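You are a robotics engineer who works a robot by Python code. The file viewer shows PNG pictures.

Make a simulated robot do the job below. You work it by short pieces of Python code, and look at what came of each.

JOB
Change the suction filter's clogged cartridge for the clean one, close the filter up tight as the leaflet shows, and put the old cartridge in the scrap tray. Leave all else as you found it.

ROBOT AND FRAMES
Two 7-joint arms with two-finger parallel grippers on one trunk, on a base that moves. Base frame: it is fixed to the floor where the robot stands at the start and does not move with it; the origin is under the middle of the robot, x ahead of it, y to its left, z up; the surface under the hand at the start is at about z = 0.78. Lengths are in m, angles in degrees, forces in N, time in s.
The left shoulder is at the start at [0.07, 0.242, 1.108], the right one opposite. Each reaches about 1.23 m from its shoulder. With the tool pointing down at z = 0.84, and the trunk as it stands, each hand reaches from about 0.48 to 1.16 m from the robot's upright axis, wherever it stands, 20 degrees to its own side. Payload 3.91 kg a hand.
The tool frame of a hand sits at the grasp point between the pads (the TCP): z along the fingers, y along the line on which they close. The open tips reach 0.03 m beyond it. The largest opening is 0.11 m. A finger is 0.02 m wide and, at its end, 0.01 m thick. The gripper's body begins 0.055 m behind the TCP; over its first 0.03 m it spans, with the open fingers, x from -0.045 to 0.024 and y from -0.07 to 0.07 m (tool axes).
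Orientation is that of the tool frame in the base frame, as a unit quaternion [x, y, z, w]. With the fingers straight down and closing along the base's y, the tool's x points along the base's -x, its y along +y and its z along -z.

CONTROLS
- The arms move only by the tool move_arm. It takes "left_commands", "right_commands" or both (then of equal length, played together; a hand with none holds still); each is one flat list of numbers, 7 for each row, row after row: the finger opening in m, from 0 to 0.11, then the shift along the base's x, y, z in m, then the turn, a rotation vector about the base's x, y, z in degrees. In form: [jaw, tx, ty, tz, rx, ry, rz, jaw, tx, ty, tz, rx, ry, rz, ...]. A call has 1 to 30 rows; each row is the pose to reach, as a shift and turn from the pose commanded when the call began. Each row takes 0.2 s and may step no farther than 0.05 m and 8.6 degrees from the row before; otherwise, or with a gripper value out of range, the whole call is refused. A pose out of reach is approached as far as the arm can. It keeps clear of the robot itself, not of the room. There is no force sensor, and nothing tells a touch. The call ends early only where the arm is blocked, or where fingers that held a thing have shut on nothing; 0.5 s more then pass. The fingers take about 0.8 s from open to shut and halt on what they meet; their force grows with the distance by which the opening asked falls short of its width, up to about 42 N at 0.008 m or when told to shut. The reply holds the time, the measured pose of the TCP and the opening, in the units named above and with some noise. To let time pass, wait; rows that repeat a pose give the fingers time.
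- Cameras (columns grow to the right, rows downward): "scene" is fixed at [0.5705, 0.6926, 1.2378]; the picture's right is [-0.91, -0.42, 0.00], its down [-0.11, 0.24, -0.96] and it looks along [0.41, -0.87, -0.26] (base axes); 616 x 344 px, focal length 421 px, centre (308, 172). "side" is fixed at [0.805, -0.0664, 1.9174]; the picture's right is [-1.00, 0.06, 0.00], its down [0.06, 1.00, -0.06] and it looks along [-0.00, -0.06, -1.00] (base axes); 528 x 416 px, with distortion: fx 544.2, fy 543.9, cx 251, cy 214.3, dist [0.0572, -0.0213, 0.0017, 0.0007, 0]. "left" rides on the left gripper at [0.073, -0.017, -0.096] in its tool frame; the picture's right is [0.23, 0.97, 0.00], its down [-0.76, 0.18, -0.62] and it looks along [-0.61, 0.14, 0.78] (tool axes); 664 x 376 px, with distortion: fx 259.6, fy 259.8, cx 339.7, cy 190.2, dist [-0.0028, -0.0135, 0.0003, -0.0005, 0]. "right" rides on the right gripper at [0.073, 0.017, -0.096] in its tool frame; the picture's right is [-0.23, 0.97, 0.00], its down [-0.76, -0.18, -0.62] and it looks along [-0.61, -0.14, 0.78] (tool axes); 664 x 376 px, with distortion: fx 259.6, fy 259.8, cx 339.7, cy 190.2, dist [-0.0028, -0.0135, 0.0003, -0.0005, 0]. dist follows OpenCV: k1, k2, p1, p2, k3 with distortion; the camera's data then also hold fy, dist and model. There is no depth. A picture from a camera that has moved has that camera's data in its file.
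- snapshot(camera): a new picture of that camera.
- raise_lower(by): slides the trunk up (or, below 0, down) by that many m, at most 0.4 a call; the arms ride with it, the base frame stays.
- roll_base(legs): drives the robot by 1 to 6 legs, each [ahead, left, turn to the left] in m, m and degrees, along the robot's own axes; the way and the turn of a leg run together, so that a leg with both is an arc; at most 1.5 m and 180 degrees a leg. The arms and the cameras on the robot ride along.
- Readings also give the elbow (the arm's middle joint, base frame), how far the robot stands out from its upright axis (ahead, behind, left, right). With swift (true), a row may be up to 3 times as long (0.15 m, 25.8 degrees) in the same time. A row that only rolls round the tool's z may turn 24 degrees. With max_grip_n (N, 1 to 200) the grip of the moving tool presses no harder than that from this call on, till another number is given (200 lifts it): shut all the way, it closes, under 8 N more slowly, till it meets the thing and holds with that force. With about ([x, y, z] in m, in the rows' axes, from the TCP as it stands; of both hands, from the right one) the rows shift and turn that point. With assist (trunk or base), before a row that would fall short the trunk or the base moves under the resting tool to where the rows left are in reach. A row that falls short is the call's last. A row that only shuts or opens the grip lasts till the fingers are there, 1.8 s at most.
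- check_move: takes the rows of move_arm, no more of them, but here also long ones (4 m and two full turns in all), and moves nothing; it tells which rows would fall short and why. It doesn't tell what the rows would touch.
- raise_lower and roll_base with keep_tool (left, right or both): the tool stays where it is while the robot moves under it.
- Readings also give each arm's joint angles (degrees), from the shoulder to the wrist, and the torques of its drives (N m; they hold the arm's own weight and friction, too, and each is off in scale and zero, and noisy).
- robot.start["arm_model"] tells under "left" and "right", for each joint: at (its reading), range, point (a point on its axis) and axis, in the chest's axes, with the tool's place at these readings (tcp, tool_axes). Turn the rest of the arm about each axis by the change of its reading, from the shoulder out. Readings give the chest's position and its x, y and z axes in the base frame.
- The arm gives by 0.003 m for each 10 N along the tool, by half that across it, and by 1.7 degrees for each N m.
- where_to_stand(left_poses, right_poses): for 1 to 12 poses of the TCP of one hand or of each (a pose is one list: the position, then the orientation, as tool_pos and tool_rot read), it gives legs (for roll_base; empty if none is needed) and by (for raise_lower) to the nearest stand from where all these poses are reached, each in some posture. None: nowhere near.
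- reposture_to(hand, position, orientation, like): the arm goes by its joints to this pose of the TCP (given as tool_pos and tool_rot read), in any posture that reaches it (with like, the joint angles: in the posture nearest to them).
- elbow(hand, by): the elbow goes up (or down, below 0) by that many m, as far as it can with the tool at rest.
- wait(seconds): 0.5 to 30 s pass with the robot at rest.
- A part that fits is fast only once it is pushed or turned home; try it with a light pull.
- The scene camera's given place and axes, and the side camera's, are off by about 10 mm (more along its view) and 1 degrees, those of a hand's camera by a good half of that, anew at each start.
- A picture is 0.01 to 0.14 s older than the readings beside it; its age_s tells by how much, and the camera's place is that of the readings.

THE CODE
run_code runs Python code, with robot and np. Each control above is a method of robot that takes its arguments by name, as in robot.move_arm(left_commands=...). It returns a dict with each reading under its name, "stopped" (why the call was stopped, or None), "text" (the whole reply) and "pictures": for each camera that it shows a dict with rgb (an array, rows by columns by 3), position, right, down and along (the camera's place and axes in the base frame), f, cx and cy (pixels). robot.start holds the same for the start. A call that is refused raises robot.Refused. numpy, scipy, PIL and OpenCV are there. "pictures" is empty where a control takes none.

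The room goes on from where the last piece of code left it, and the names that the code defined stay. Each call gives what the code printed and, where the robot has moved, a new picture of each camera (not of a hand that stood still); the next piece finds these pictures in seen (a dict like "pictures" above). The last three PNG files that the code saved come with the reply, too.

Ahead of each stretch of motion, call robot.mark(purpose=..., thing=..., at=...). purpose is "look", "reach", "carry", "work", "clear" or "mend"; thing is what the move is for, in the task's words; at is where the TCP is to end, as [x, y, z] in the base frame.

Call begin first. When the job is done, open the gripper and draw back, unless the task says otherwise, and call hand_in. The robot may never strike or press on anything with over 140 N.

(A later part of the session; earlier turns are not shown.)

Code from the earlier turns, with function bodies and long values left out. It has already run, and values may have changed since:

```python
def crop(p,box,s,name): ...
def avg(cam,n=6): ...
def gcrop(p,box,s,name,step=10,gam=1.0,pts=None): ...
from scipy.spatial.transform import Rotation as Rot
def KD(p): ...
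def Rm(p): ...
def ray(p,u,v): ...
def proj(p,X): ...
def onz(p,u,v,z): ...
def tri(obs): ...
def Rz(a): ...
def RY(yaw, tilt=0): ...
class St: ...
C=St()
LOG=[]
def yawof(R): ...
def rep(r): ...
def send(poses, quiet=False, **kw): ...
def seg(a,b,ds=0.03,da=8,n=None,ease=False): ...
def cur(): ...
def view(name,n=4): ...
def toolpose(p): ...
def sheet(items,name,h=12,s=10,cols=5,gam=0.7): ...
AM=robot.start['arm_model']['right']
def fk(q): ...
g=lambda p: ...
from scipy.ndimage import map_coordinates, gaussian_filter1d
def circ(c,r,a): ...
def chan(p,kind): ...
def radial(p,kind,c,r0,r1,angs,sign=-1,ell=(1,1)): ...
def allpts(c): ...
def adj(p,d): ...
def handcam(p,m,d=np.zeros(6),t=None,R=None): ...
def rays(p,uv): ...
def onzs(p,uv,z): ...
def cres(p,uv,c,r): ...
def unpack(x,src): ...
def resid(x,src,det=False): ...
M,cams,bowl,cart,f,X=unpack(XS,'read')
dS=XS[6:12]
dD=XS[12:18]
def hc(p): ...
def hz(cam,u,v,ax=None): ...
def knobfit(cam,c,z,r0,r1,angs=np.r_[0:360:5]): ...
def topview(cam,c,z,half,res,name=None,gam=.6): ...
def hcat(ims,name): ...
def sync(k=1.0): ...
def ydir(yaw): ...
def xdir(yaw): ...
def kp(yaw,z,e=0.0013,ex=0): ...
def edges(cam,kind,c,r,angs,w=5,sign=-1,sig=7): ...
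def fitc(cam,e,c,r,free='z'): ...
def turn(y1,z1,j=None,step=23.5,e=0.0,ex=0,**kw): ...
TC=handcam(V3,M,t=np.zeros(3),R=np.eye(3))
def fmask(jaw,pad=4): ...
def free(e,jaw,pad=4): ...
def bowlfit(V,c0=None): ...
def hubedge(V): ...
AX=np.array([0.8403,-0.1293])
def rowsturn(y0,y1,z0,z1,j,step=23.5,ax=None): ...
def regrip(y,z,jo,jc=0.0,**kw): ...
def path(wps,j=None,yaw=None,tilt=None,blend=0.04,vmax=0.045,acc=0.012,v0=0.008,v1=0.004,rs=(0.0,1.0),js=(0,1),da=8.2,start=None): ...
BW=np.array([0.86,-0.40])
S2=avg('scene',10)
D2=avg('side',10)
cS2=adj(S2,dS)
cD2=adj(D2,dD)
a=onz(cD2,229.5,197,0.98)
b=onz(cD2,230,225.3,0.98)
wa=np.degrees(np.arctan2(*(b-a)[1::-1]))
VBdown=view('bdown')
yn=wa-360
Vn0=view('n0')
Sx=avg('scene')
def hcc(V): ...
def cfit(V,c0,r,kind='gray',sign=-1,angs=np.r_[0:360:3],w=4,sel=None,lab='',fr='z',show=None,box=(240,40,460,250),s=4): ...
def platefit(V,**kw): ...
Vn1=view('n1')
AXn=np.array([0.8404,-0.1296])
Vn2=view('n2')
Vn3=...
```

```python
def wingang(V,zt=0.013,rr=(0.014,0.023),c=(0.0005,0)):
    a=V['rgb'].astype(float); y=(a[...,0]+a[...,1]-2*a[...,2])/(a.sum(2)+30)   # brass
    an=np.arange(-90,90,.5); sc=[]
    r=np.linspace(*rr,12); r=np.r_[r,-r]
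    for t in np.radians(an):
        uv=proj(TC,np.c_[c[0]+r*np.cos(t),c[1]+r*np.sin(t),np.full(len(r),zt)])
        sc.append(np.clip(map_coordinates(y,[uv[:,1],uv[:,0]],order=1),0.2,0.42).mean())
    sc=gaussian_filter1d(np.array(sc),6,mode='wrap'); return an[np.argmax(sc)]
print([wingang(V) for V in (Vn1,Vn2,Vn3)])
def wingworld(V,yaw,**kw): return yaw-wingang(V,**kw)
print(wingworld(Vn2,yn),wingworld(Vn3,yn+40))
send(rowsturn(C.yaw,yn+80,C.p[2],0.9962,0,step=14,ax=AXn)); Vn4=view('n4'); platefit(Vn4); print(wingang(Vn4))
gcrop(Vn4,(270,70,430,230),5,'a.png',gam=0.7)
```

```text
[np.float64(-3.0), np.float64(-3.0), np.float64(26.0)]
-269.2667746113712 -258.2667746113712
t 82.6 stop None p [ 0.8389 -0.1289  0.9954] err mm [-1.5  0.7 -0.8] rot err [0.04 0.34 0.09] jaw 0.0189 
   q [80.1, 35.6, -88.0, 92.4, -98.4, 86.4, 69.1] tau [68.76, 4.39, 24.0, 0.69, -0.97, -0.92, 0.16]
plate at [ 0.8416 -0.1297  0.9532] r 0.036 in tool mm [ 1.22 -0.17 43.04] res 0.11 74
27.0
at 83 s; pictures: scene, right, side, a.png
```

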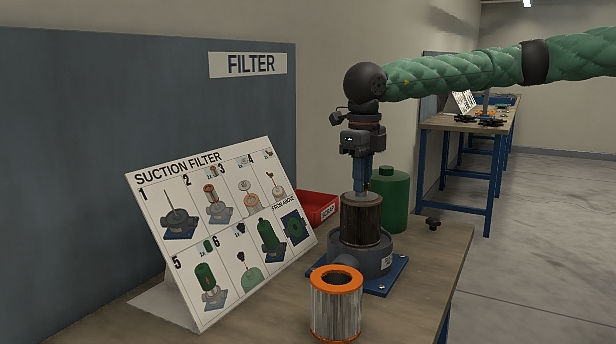

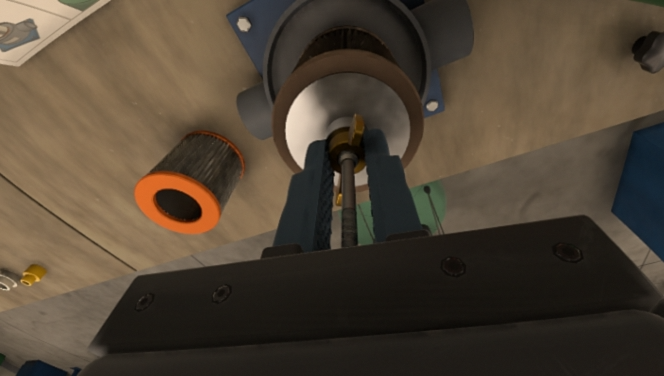

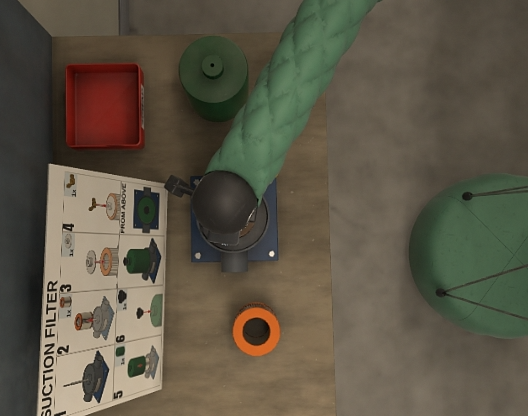

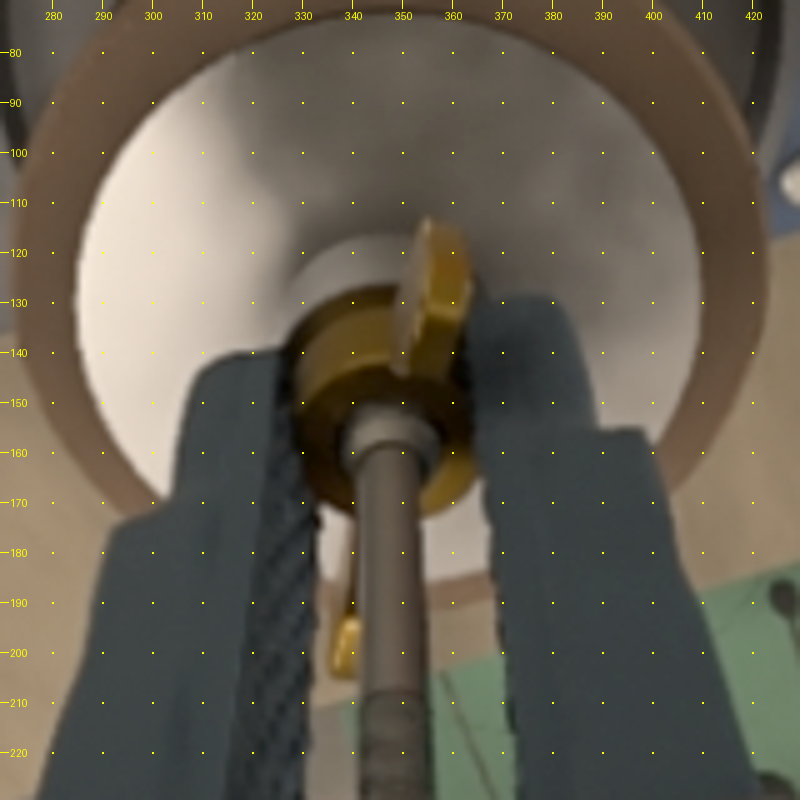

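```python
def jac(q):
    R=np.eye(3);t=np.zeros(3);A=[];Pn=[]
    for i in range(7):
        ax=np.array(AM['axis'][i]);ax/=np.linalg.norm(ax);pt=np.array(AM['point'][i])
        A.append(R@ax);Pn.append(R@pt+t)
        Ri=Rot.from_rotvec(ax*np.radians(q[i]-AM['at'][i])).as_matrix()
        t=t+R@(pt-Ri@pt);R=R@Ri
    tip=R@(np.array(AM['tcp'])+0.025*np.array(AM['tool_axes'][2]))+t
    return np.array([np.cross(a,tip-p) for a,p in zip(A,Pn)])
def force(r=None,t1=69.8):
    # force of the hand on the world (rough)
    r=C.last if r is None else r; J=jac(r['right_joint angles'])[[0,4,5]]; t=np.array(r['right_joint torques'])[[0,4,5]]-[t1,0.03,-0.26]
    return np.linalg.solve(J,t)
for r in LOG[-4:]: print(force(r).round(1))
print([force(r).round(1) for r in LOG[5:17]])
```

```text
[ 0.3 -0.2  0.4]
[ 0.3  0.4 -1.2]
[ 6.5 -2.2 -1.1]
[ 5.6  0.  -3.7]
[array([ 0.3, -0. , -0.5]), array([-4. ,  0.3, -0.6]), array([-4. , -0.9,  0.2]), array([ 3.6, -0.1,  5.6]), array([ 1. , -1.1,  0.6]), array([-0.8,  0.8, 10.2]), array([ 2. , -1.1,  0.4]), array([-0.6,  1.6, 12.1]), array([ 2. , -1.2,  0.5]), array([-2.7, -1.9, 13.1]), array([ 1.7, -1.3,  0.1]), array([-0.5, -0.3,  1. ])]
at 83 s; pictures: none, as the robot has not moved
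```

```python
AXn=np.array([0.8399,-0.1294])
r=send(rowsturn(C.yaw,41,C.p[2],0.9985,0,ax=AXn)); print(force().round(1)); Vn5=view('n5'); platefit(Vn5); w=wingang(Vn5); print(w)
NT=41-yn-(w+3)
ww=41-(w+3)
def nregrip(y,z,jo=0.062):
    ps=[(jo,C.p.copy(),C.yaw,0)]+rowsturn(C.yaw,y,C.p[2],z,jo,ax=AXn)
    ps.append((0.0,)+ps[-1][1:]); return send(ps)
nregrip(ww-180-28,0.9968); print(force().round(1)); Vn6=view('n6'); platefit(Vn6); print(wingang(Vn6))
gcrop(Vn5,(270,70,430,230),4,'a.png',gam=0.7);gcrop(Vn6,(270,70,430,230),4,'b.png',gam=0.7)
```

```text
t 85.0 stop None p [ 0.8397 -0.1301  0.9966] err mm [-0.2 -0.7 -1.9] rot err [ 0.08 -0.21  0.11] jaw 0.0189 
   q [85.6, 35.7, -95.4, 92.9, -94.7, 81.6, -163.3] tau [69.96, 2.68, 25.06, 3.61, 0.69, 0.32, 0.15]
[-4.1 -0.6  1.9]
plate at [ 0.8392 -0.1302  0.9543] r 0.036 in tool mm [ 1.04 -0.13 44.21] res 0.09 73
25.5
t 89.2 stop None p [ 0.839  -0.1305  0.9965] err mm [-0.9 -1.1 -0.3] rot err [-0.2   0.26 -0.13] jaw 0.0192 
   q [80.3, 35.5, -88.0, 92.6, -98.6, 86.7, 72.8] tau [71.17, 1.81, 25.31, 2.95, 0.09, -0.7, 0.19]
[0.8 1.9 1.4]
plate at [ 0.8407 -0.1293  0.9532] r 0.036 in tool mm [ 0.75 -0.26 43.56] res 0.09 73
-25.0
at 89 s; pictures: scene, right, side, a.png, b.png
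```

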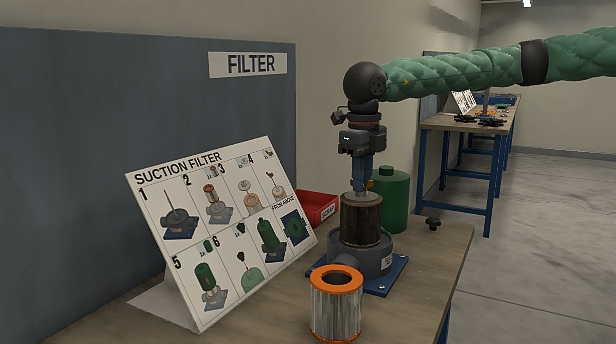

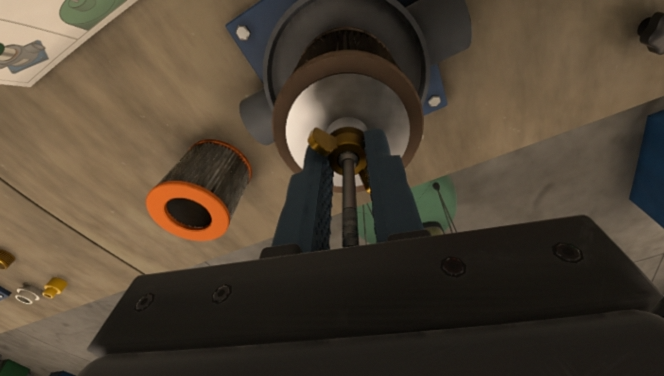

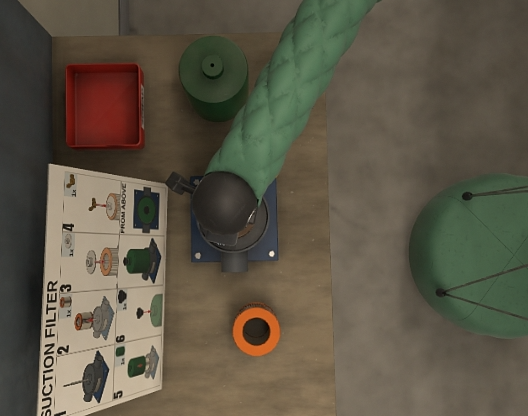

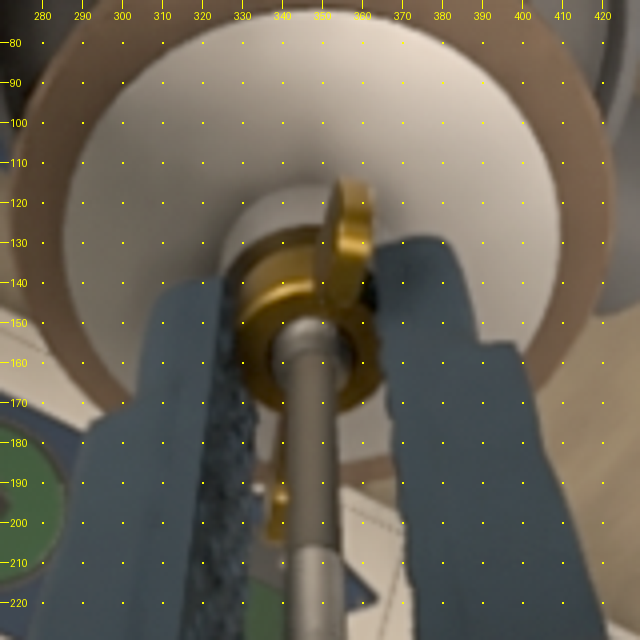

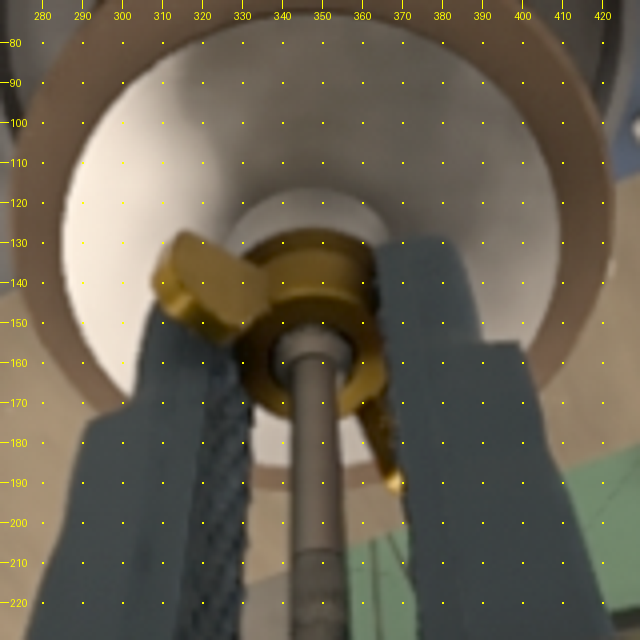

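```python
AXn=np.array([0.8401,-0.1295])
def ph(V): 
    x=platefit(V); return V['cp'][2]-x[2]
zg=0.9968; Va=Vn6; rel=-28
for k in range(4):
    d=43-C.yaw; ha=ph(Va); rise=0.0015*d/360
    robot.mark(purpose='work',thing="wing nut",at=[*AXn,zg+rise+.003])
    r=send(rowsturn(C.yaw,43,zg,zg+rise+.003,0,ax=AXn)); F=force(); Vb=view('nb'); hb=ph(Vb); NT+=d; w=wingang(Vb)
    print('== total',NT,'rise',round((hb-ha)*1e3,2),'expected',round(rise*1e3,2),'F',F.round(1),'wing',wingang(Va),w,rel); zg+=rise
    if hb-ha>rise+0.0012 or r['stopped'] or F[2]<3.5 or abs(w-rel)>8 or k==3: break
    nrel=rel+28 if rel<20 else -28
    y=43-332 if rel<20 else 43-236
    rel=nrel; nregrip(y,zg); Va=view('na')
gcrop(Vb,(270,70,430,230),4,'a.png',gam=0.7); gcrop(avg('scene'),(330,140,400,215),10,'c.png',gam=0.7,step=5)
```

```text
plate at [ 0.8407 -0.1293  0.9532] r 0.036 in tool mm [ 0.75 -0.26 43.56] res 0.09 73
t 91.8 stop None p [ 0.839  -0.1303  0.9969] err mm [-1.1 -0.8 -3.9] rot err [-0.19  0.17  0.07] jaw 0.0186 
   q [85.6, 35.5, -95.6, 92.7, -94.5, 81.9, -165.3] tau [76.8, -0.83, 30.16, 1.77, 0.19, -0.71, 0.14]
plate at [ 0.8406 -0.1292  0.9561] r 0.036 in tool mm [-0.51 -0.11 44.72] res 0.07 74
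== total 523.2667746113711 rise 1.16 expected 0.99 F [0.3 2.2 9.1] wing -25.0 -17.0 -28
at 92 s; pictures: scene, right, side, a.png, c.png
```

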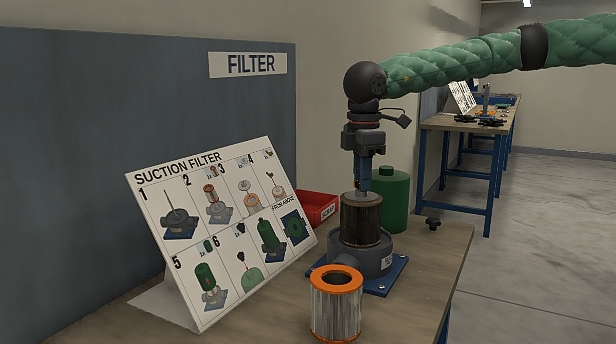

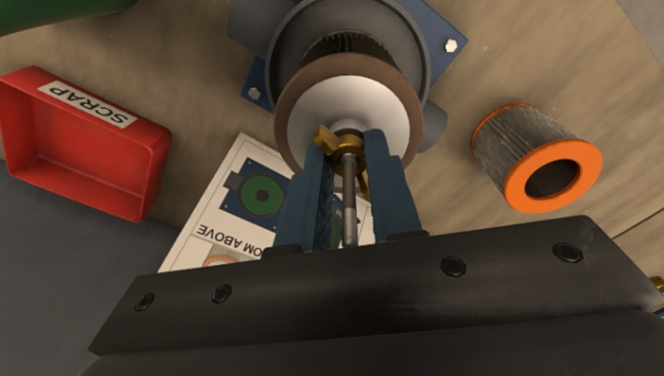

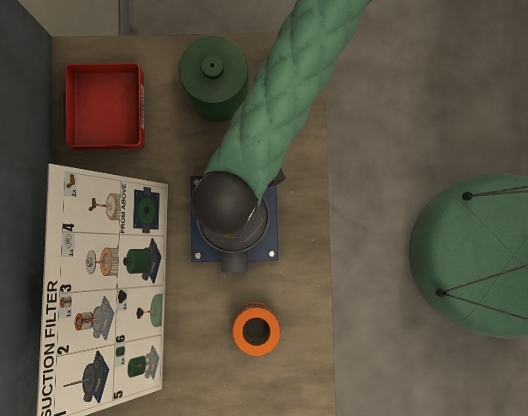

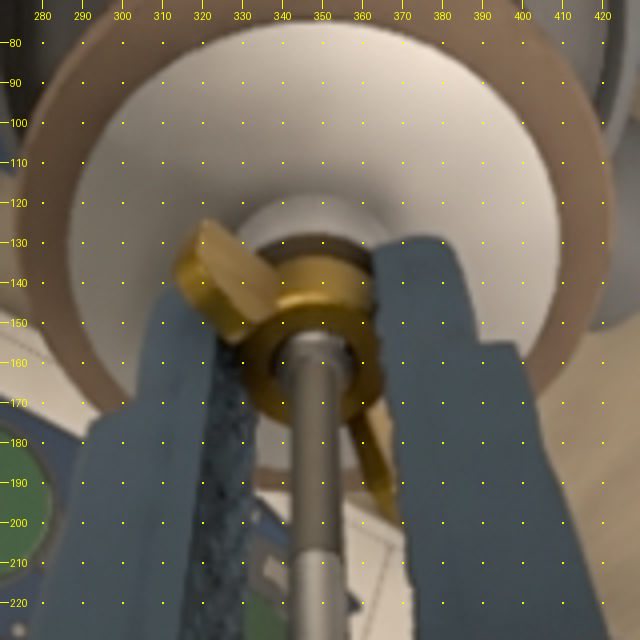

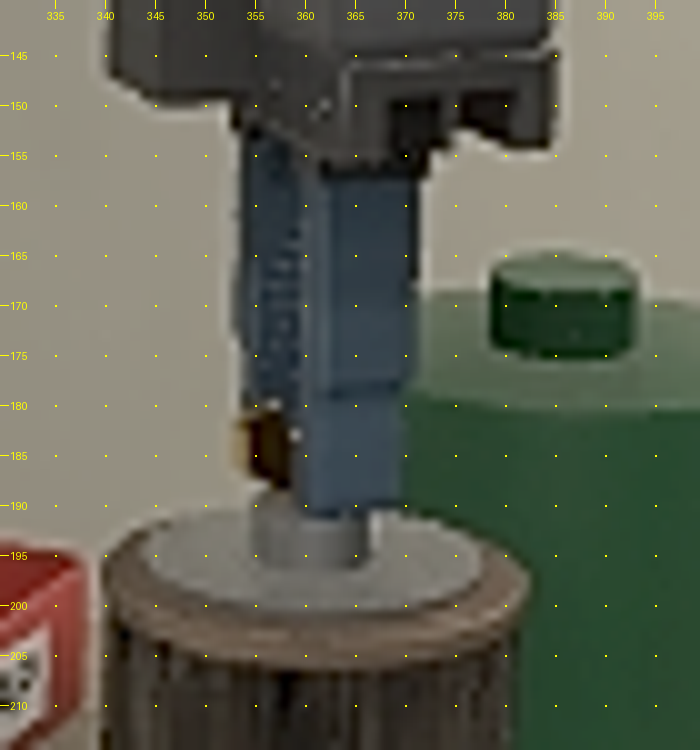

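```python
NT-=6; rel=-22.5
def nut_strokes(n):
    global rel,zg,NT,Va,Vb
    for k in range(n):
        y=43-315 if rel<0 else 43-225; rel=-rel; d=43-y; rise=0.0015*d/360
        robot.mark(purpose='work',thing="wing nut",at=[*AXn,zg+rise+.003])
        nregrip(y,zg); Va=view('na'); ha=ph(Va)
        r=send(rowsturn(C.yaw,43,zg,zg+rise+.003,0,ax=AXn)); F=force(); Vb=view('nb'); hb=ph(Vb); NT+=d; w=wingang(Vb)
        print('== total',NT,'rise',round((hb-ha)*1e3,2),'expected',round(rise*1e3,2),'F',F.round(1),'wing',wingang(Va),w,rel); zg+=rise
        if hb-ha>rise+0.0012 or r['stopped'] or F[2]<3.5 or abs(w-rel)>9: break
    gcrop(Vb,(270,70,430,230),4,'a.png',gam=0.7); gcrop(avg('scene'),(330,140,400,215),10,'c.png',gam=0.7,step=5)
nut_strokes(4)
```

```text
t 96.6 stop None p [ 0.8394 -0.1298  0.9969] err mm [-0.7 -0.3 -0.9] rot err [0.24 0.08 0.06] jaw 0.0186 
   q [78.2, 35.6, -85.0, 92.6, -100.0, 88.0, 148.7] tau [69.52, 4.36, 24.48, 2.63, 0.01, -0.25, 0.12]
plate at [ 0.8403 -0.13    0.9531] r 0.036 in tool mm [ 0.46 -0.17 44.71] res 0.09 74
t 99.9 stop None p [ 0.8402 -0.1297  0.9983] err mm [ 0.1 -0.2 -3.8] rot err [-0.11 -0.04 -0.18] jaw 0.0183 
   q [85.2, 35.7, -94.8, 93.0, -95.1, 82.2, -165.1] tau [78.27, 1.1, 30.89, 2.94, 0.46, -0.29, 0.18]
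plate at [ 0.8399 -0.1299  0.9559] r 0.036 in tool mm [ 0.39 -0.15 46.18] res 0.07 74
== total 832.2667746113711 rise 1.47 expected 1.31 F [-1.9  1.2 11.9] wing 23.5 24.0 22.5
t 103.8 stop None p [ 0.8387 -0.1298  0.9986] err mm [-1.4 -0.3 -0.5] rot err [0.12 0.11 0.05] jaw 0.0186 
   q [80.8, 35.7, -88.7, 92.6, -97.9, 85.8, 59.1] tau [66.91, 2.19, 22.68, 2.21, 0.19, -0.33, 0.13]
plate at [ 0.8401 -0.1295  0.9523] r 0.036 in tool mm [-0.05 -0.04 46.84] res 0.1 72
t 106.3 stop None p [ 0.8402 -0.1315  1.0011] err mm [ 0.1 -2.  -1.9] rot err [ 0.    0.   -0.04] jaw 0.0182 
   q [85.9, 35.7, -95.4, 93.0, -94.5, 82.0, -165.1] tau [74.82, -1.84, 28.13, 3.78, 0.84, -0.42, 0.19]
plate at [ 0.8403 -0.1294  0.9551] r 0.036 in tool mm [-0.22 -0.11 47.93] res 0.08 74
== total 1057.2667746113711 rise 1.1 expected 0.94 F [-3.   2.7  7.8] wing -17.5 -17.5 -22.5
t 111.4 stop None p [ 0.8394 -0.1299  0.9995] err mm [-0.7 -0.4 -0.5] rot err [ 0.08 -0.08 -0.11] jaw 0.0182 
   q [78.3, 35.6, -85.0, 92.8, -100.2, 88.1, 149.0] tau [67.68, 3.86, 23.88, 4.15, 0.58, -0.04, 0.17]
plate at [ 0.8402 -0.1304  0.9537] r 0.036 in tool mm [ 0.92 -0.14 46.32] res 0.08 74
t 114.7 stop None p [ 0.8394 -0.128   1.0032] err mm [-0.7  1.5 -1.2] rot err [-0.11 -0.04  0.07] jaw 0.0182 
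   q [85.5, 35.6, -94.7, 92.9, -94.7, 82.5, -165.2] tau [69.2, 1.45, 25.09, 2.01, 0.43, -0.23, 0.24]
plate at [ 0.8401 -0.1307  0.9533] r 0.036 in tool mm [ 0.85 -0.87 51.08] res 0.05 74
== total 1372.2667746113711 rise 4.75 expected 1.31 F [-1.7  0.9 -0.1] wing 25.0 22.0 22.5
at 115 s; pictures: scene, right, side, a.png, c.png
```

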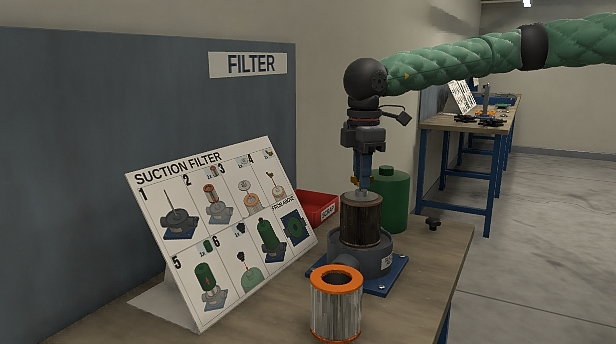

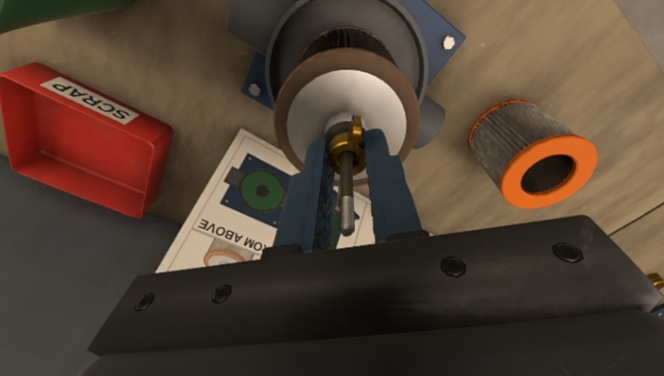

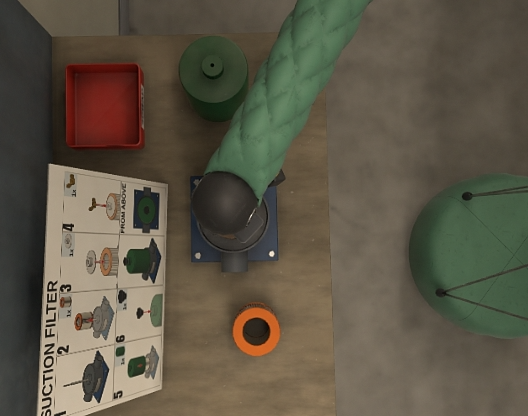

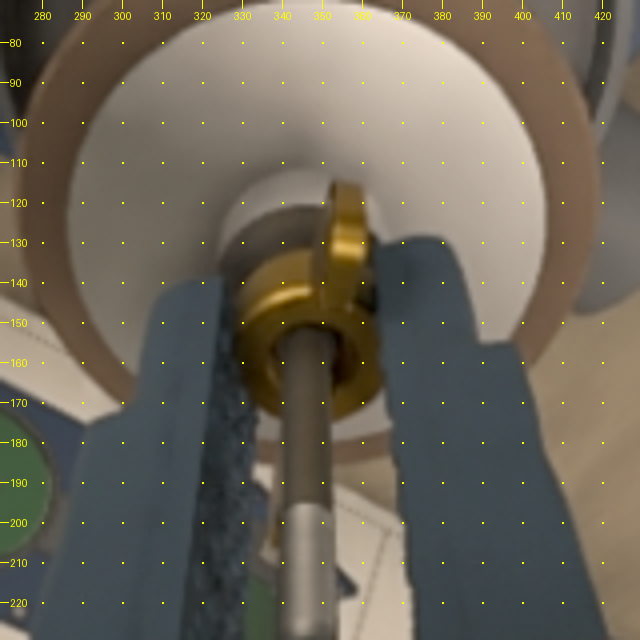

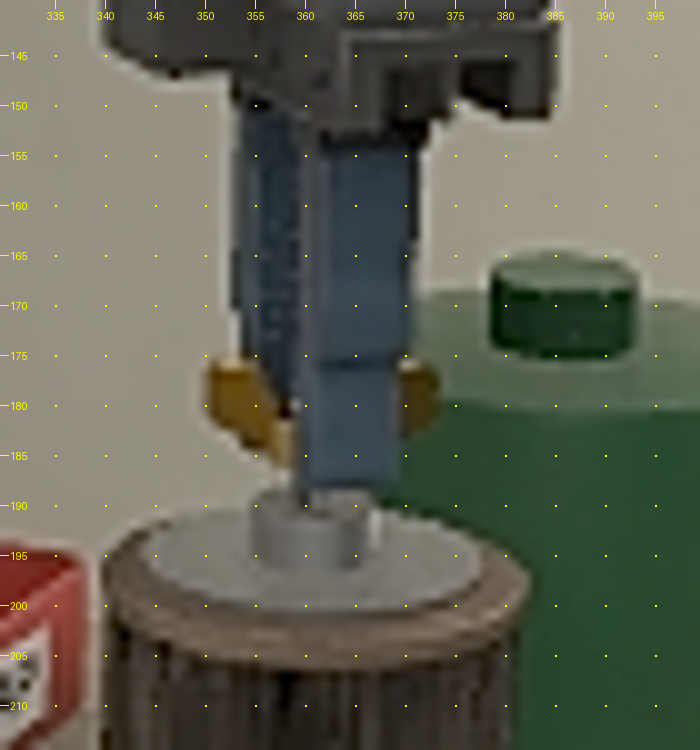

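```python
VNfree=Vb; NU=np.array([0.725,-0.35])
robot.mark(purpose='carry',thing="wing nut",at=[*NU,0.809])
r=send(path([[*AXn,1.075]],v0=0.003,acc=0.006,v1=0.012)); Vn7=view('n7'); print(force().round(1)); S_n7=avg('scene')
if not r['stopped'] and abs(r['right_tool_pos'][2]-1.075)<0.004:
    send(path([[*AXn,1.095],[0.76,-0.28,1.06],[*NU,0.93],[*NU,0.814]],yaw=0,blend=[.02,.07,.06],rs=(.05,.6),v0=0.012))
Vn8=view('n8')
gcrop(Vn7,(270,70,430,230),4,'a.png',gam=0.7);gcrop(Vn8,(270,70,430,230),4,'b.png',gam=0.7); S3=avg('scene',10);D3=avg('side',10); gcrop(S3,(330,150,395,215),12,'c.png',gam=0.7,step=5)
```

```text
t 116.0 stop None p [ 0.8391 -0.1296  1.0737] err mm [-1.  -0.1 -1.3] rot err [-0.11 -0.04  0.07] jaw 0.0182 
   q [89.3, 36.2, -92.9, 94.1, -91.4, 86.4, -165.0] tau [69.51, 0.95, 24.73, 0.1, 0.09, -0.18, 0.15]
[-0.4 -0.2 -0.2]
t 119.6 stop None p [ 0.7237 -0.3503  0.8141] err mm [-1.3 -0.3  0.1] rot err [0.11 0.23 0.  ] jaw 0.0182 
   q [73.9, 56.2, -101.3, 101.4, -104.7, 67.7, -131.1] tau [54.47, 9.67, 22.35, 3.75, 0.11, -0.23, 0.17]
at 120 s; pictures: scene, right, side, a.png, b.png, c.png
```

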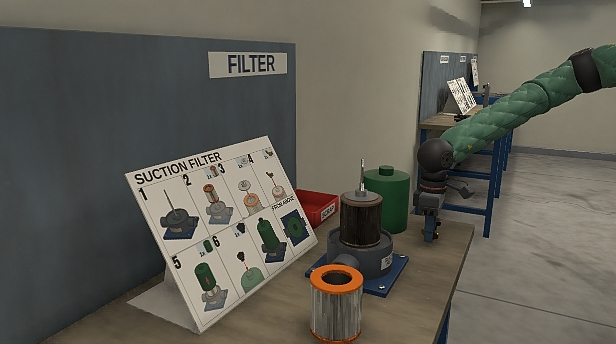

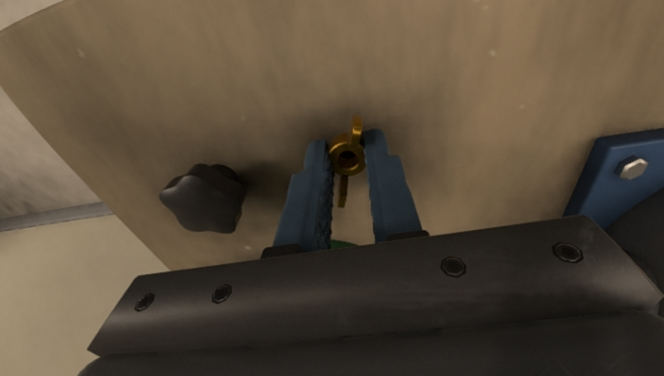

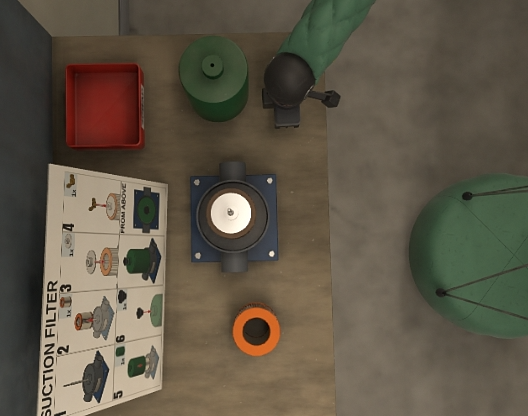

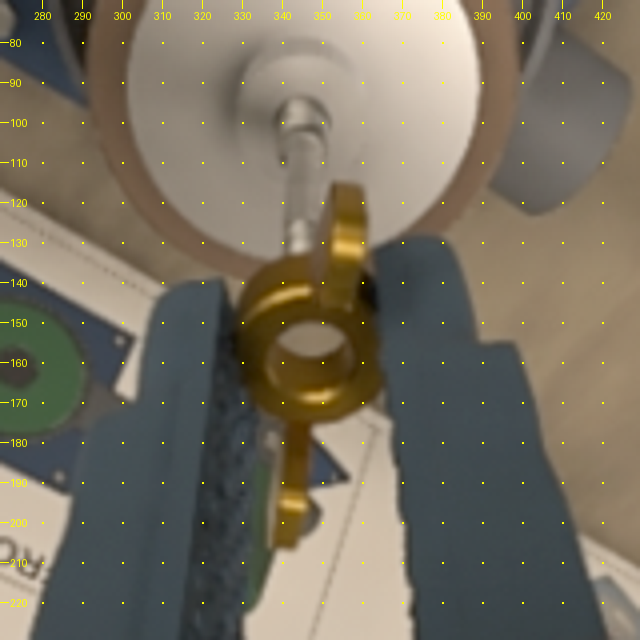

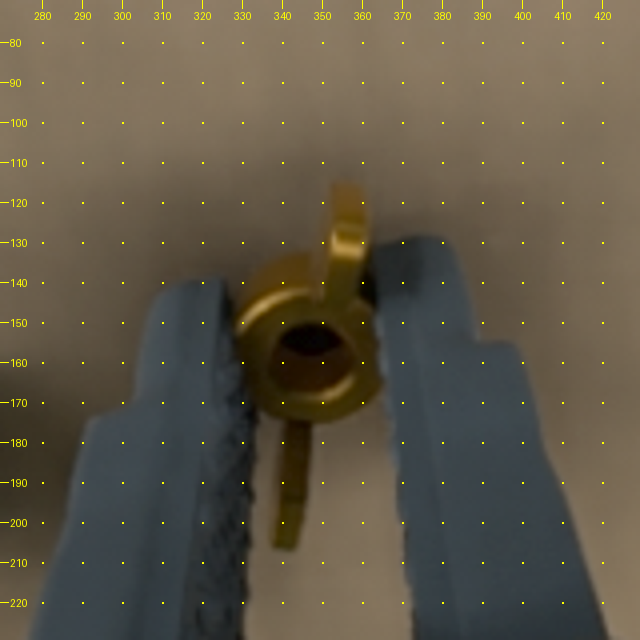

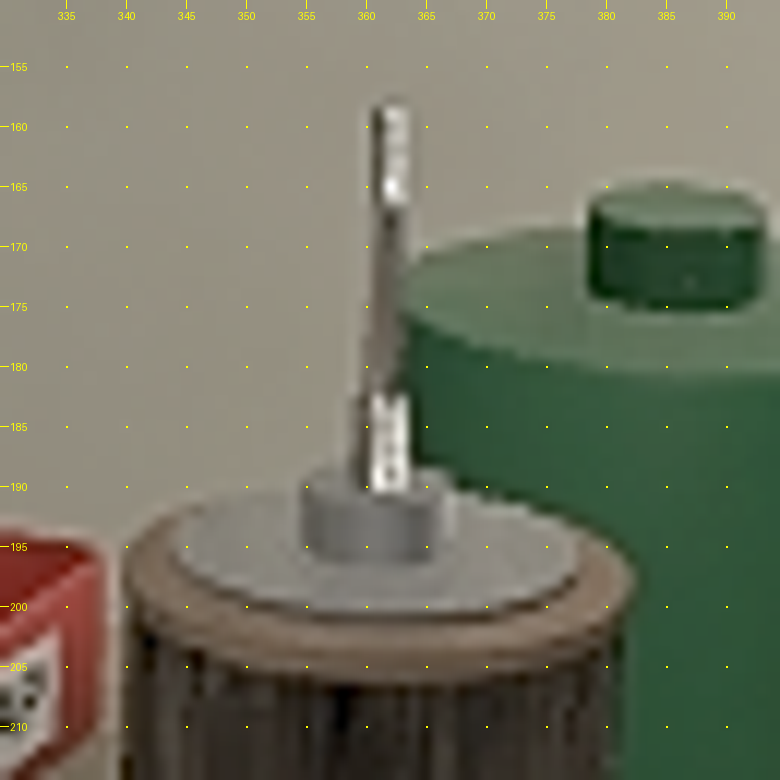

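```python
r=send(seg(cur(),(0,[*NU,0.809],0,0),n=2))
robot.mark(purpose='clear',thing="wing nut",at=[*NU,0.809])
send([(0.042,C.p.copy(),0,0)]); VNdown=view('ndown')
gcrop(VNdown,(270,70,430,230),4,'a.png',gam=0.7)
robot.mark(purpose='reach',thing="end plate",at=[*AXn,0.9835])
send(path([[*NU,0.93],[0.76,-0.28,1.06],[*AXn,1.105],[*AXn,0.9835]],j=0.046,blend=[.06,.07,.035]))
Vp0=view('p0'); platefit(Vp0); print(force().round(1))
gcrop(Vp0,(270,70,430,230),4,'b.png',gam=0.7); gcrop(avg('scene'),(330,140,460,250),8,'c.png',gam=0.7,step=10)
```

```text
t 120.4 stop None p [ 0.7229 -0.35    0.8102] err mm [-2.1  0.   1.2] rot err [0.11 0.11 0.  ] jaw 0.0182 
   q [73.6, 56.1, -101.3, 101.1, -105.1, 67.4, -130.9] tau [49.59, 9.35, 19.48, 3.36, 0.32, -0.32, 0.13]
t 120.9 stop None p [ 0.7234 -0.35    0.8102] err mm [-1.6  0.   1.2] rot err [0.   0.11 0.  ] jaw 0.0424 
   q [73.6, 56.0, -101.3, 101.0, -105.1, 67.4, -130.9] tau [49.29, 9.39, 19.21, 2.38, -0.08, -0.35, 0.23]
t 124.4 stop None p [ 0.8421 -0.1284  0.9827] err mm [ 2.   1.1 -0.8] rot err [0.   0.11 0.  ] jaw 0.0454 
   q [85.0, 35.2, -96.0, 92.1, -94.9, 80.9, -122.5] tau [68.02, 2.16, 22.39, 1.38, 0.22, -0.28, 0.21]
plate at [ 0.8394 -0.1318  0.9527] r 0.036 in tool mm [ 0.71 -2.26 30.8 ] res 0.08 69
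[-0.7  0.6 -2. ]
at 124 s; pictures: scene, right, side, a.png, b.png, c.png
```

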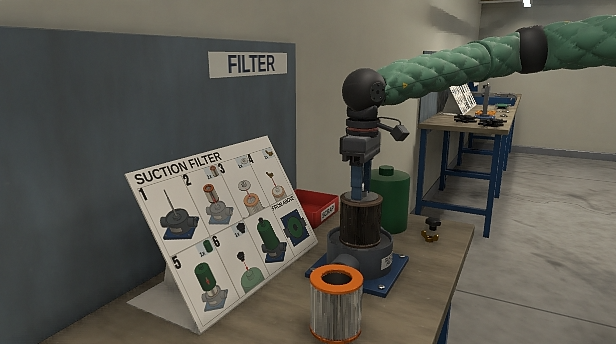

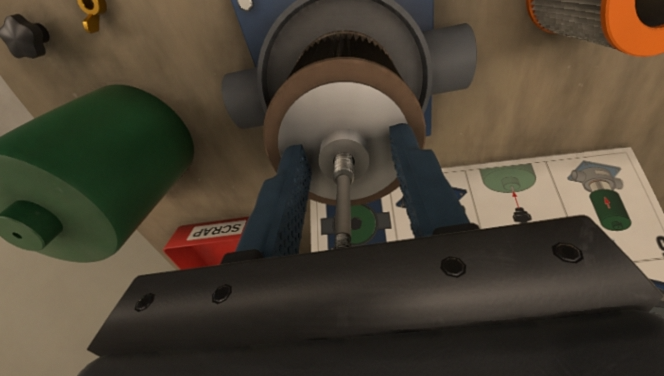

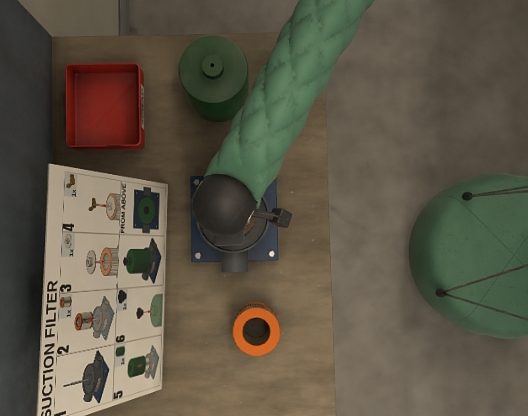

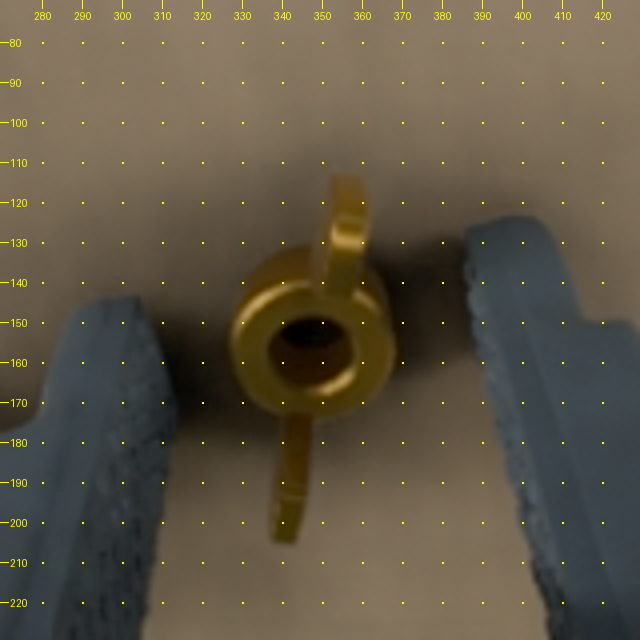

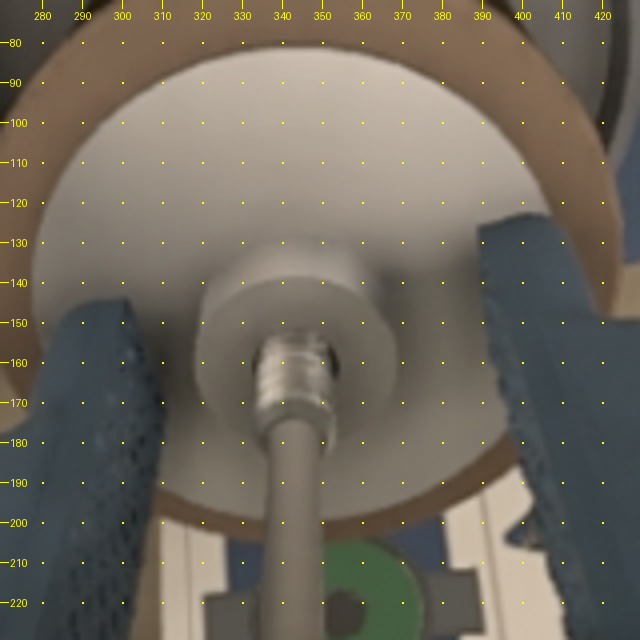

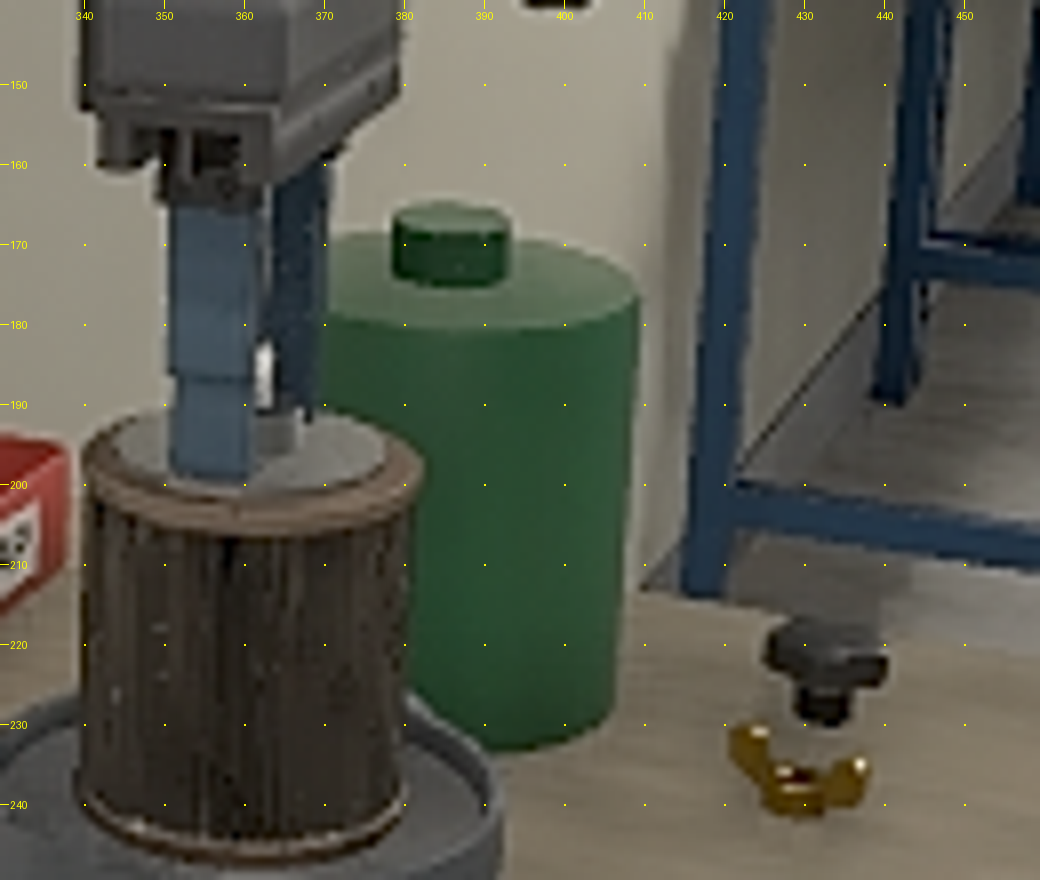

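```python
AXp=np.array([0.8398,-0.1308])
send([(0.0,np.r_[AXp,0.9842],0,0)]); Vp1=view('p1'); platefit(Vp1); print(force().round(1))
gcrop(Vp1,(270,70,430,230),4,'a.png',gam=0.7)
```

```text
t 125.1 stop None p [ 0.8399 -0.1294  0.9835] err mm [ 0.1  1.4 -0.7] rot err [0.11 0.11 0.  ] jaw 0.0249 
   q [85.0, 35.4, -96.0, 92.2, -94.9, 80.8, -122.6] tau [66.73, 3.05, 22.81, 1.87, 0.09, -0.12, 0.22]
plate at [ 0.8392 -0.1309  0.9532] r 0.036 in tool mm [ 0.59 -0.11 31.02] res 0.09 70
[-0.5 -0.4 -3.8]
at 125 s; pictures: scene, right, side, a.png
```

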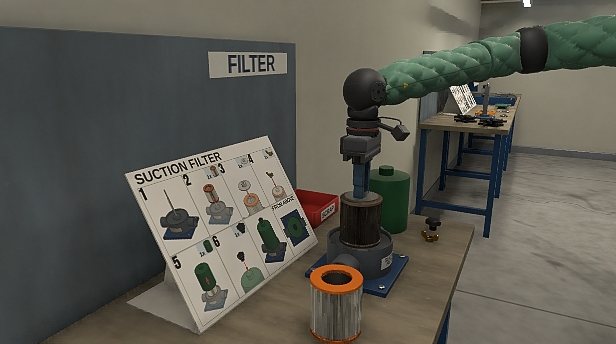

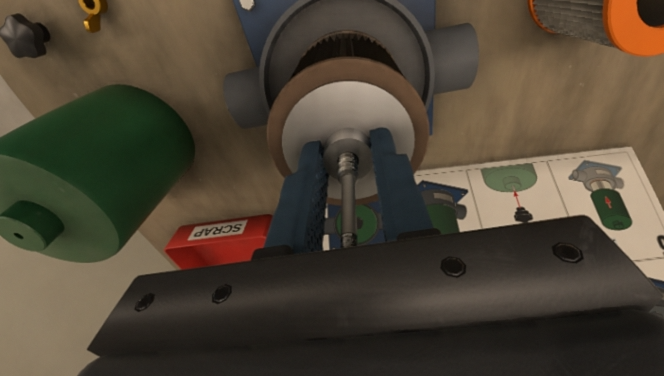

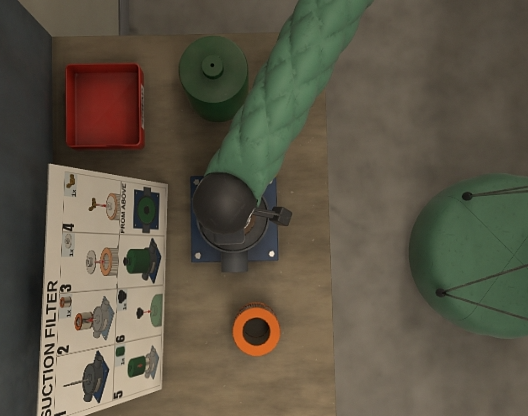

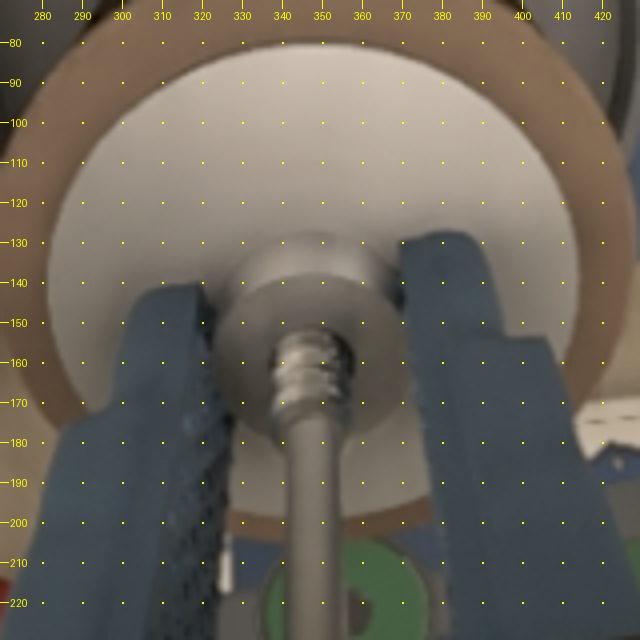

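```python
PL=np.array([0.72,-0.275]); TZ=0.7805
robot.mark(purpose='carry',thing="end plate",at=[*PL,0.814])
r=send(path([[0.8399,-0.1303,1.082]],v0=0.002,acc=0.005,v1=0.012)); Vp2=view('p2'); print(force().round(1)); S_p2=avg('scene')
cfit(Vp2,[*AXp,1.051],0.036,sign=0,lab='held plate')
if not r['stopped'] and abs(r['right_tool_pos'][2]-1.082)<0.004:
    send(path([[*AXp,1.10],[0.76,-0.23,1.075],[*PL,0.95],[*PL,0.828]],blend=[.018,.06,.06],v0=0.012))
Vp3=view('p3')
gcrop(S_p2,(330,130,395,215),10,'a.png',gam=0.7,step=5); S4=avg('scene',10);D4=avg('side',10); gcrop(D4,(185,170,280,260),8,'b.png',gam=0.6); gcrop(Vp3,(250,50,450,250),3,'c.png',gam=0.7)
```

```text
t 127.7 stop None p [ 0.8375 -0.129   1.0808] err mm [-2.4  1.3 -1.2] rot err [0.   0.23 0.11] jaw 0.0249 
   q [90.0, 36.3, -92.7, 94.3, -90.6, 87.1, -122.1] tau [68.91, 0.89, 24.69, 0.01, -0.04, -0.32, 0.15]
[ 0.4  0.1 -1.3]
held plate at [ 0.839  -0.1303  1.0522] r 0.036 in tool mm [ 0.93 -0.01 29.77] res 0.48 78
t 131.3 stop None p [ 0.7192 -0.2753  0.8284] err mm [-0.8 -0.3  0.4] rot err [0.11 0.23 0.11] jaw 0.0249 
   q [74.4, 51.5, -100.7, 104.0, -106.1, 70.2, -123.8] tau [56.9, 9.06, 22.51, 4.3, 0.15, -0.31, 0.13]
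at 131 s; pictures: scene, right, side, a.png, b.png, c.png
```

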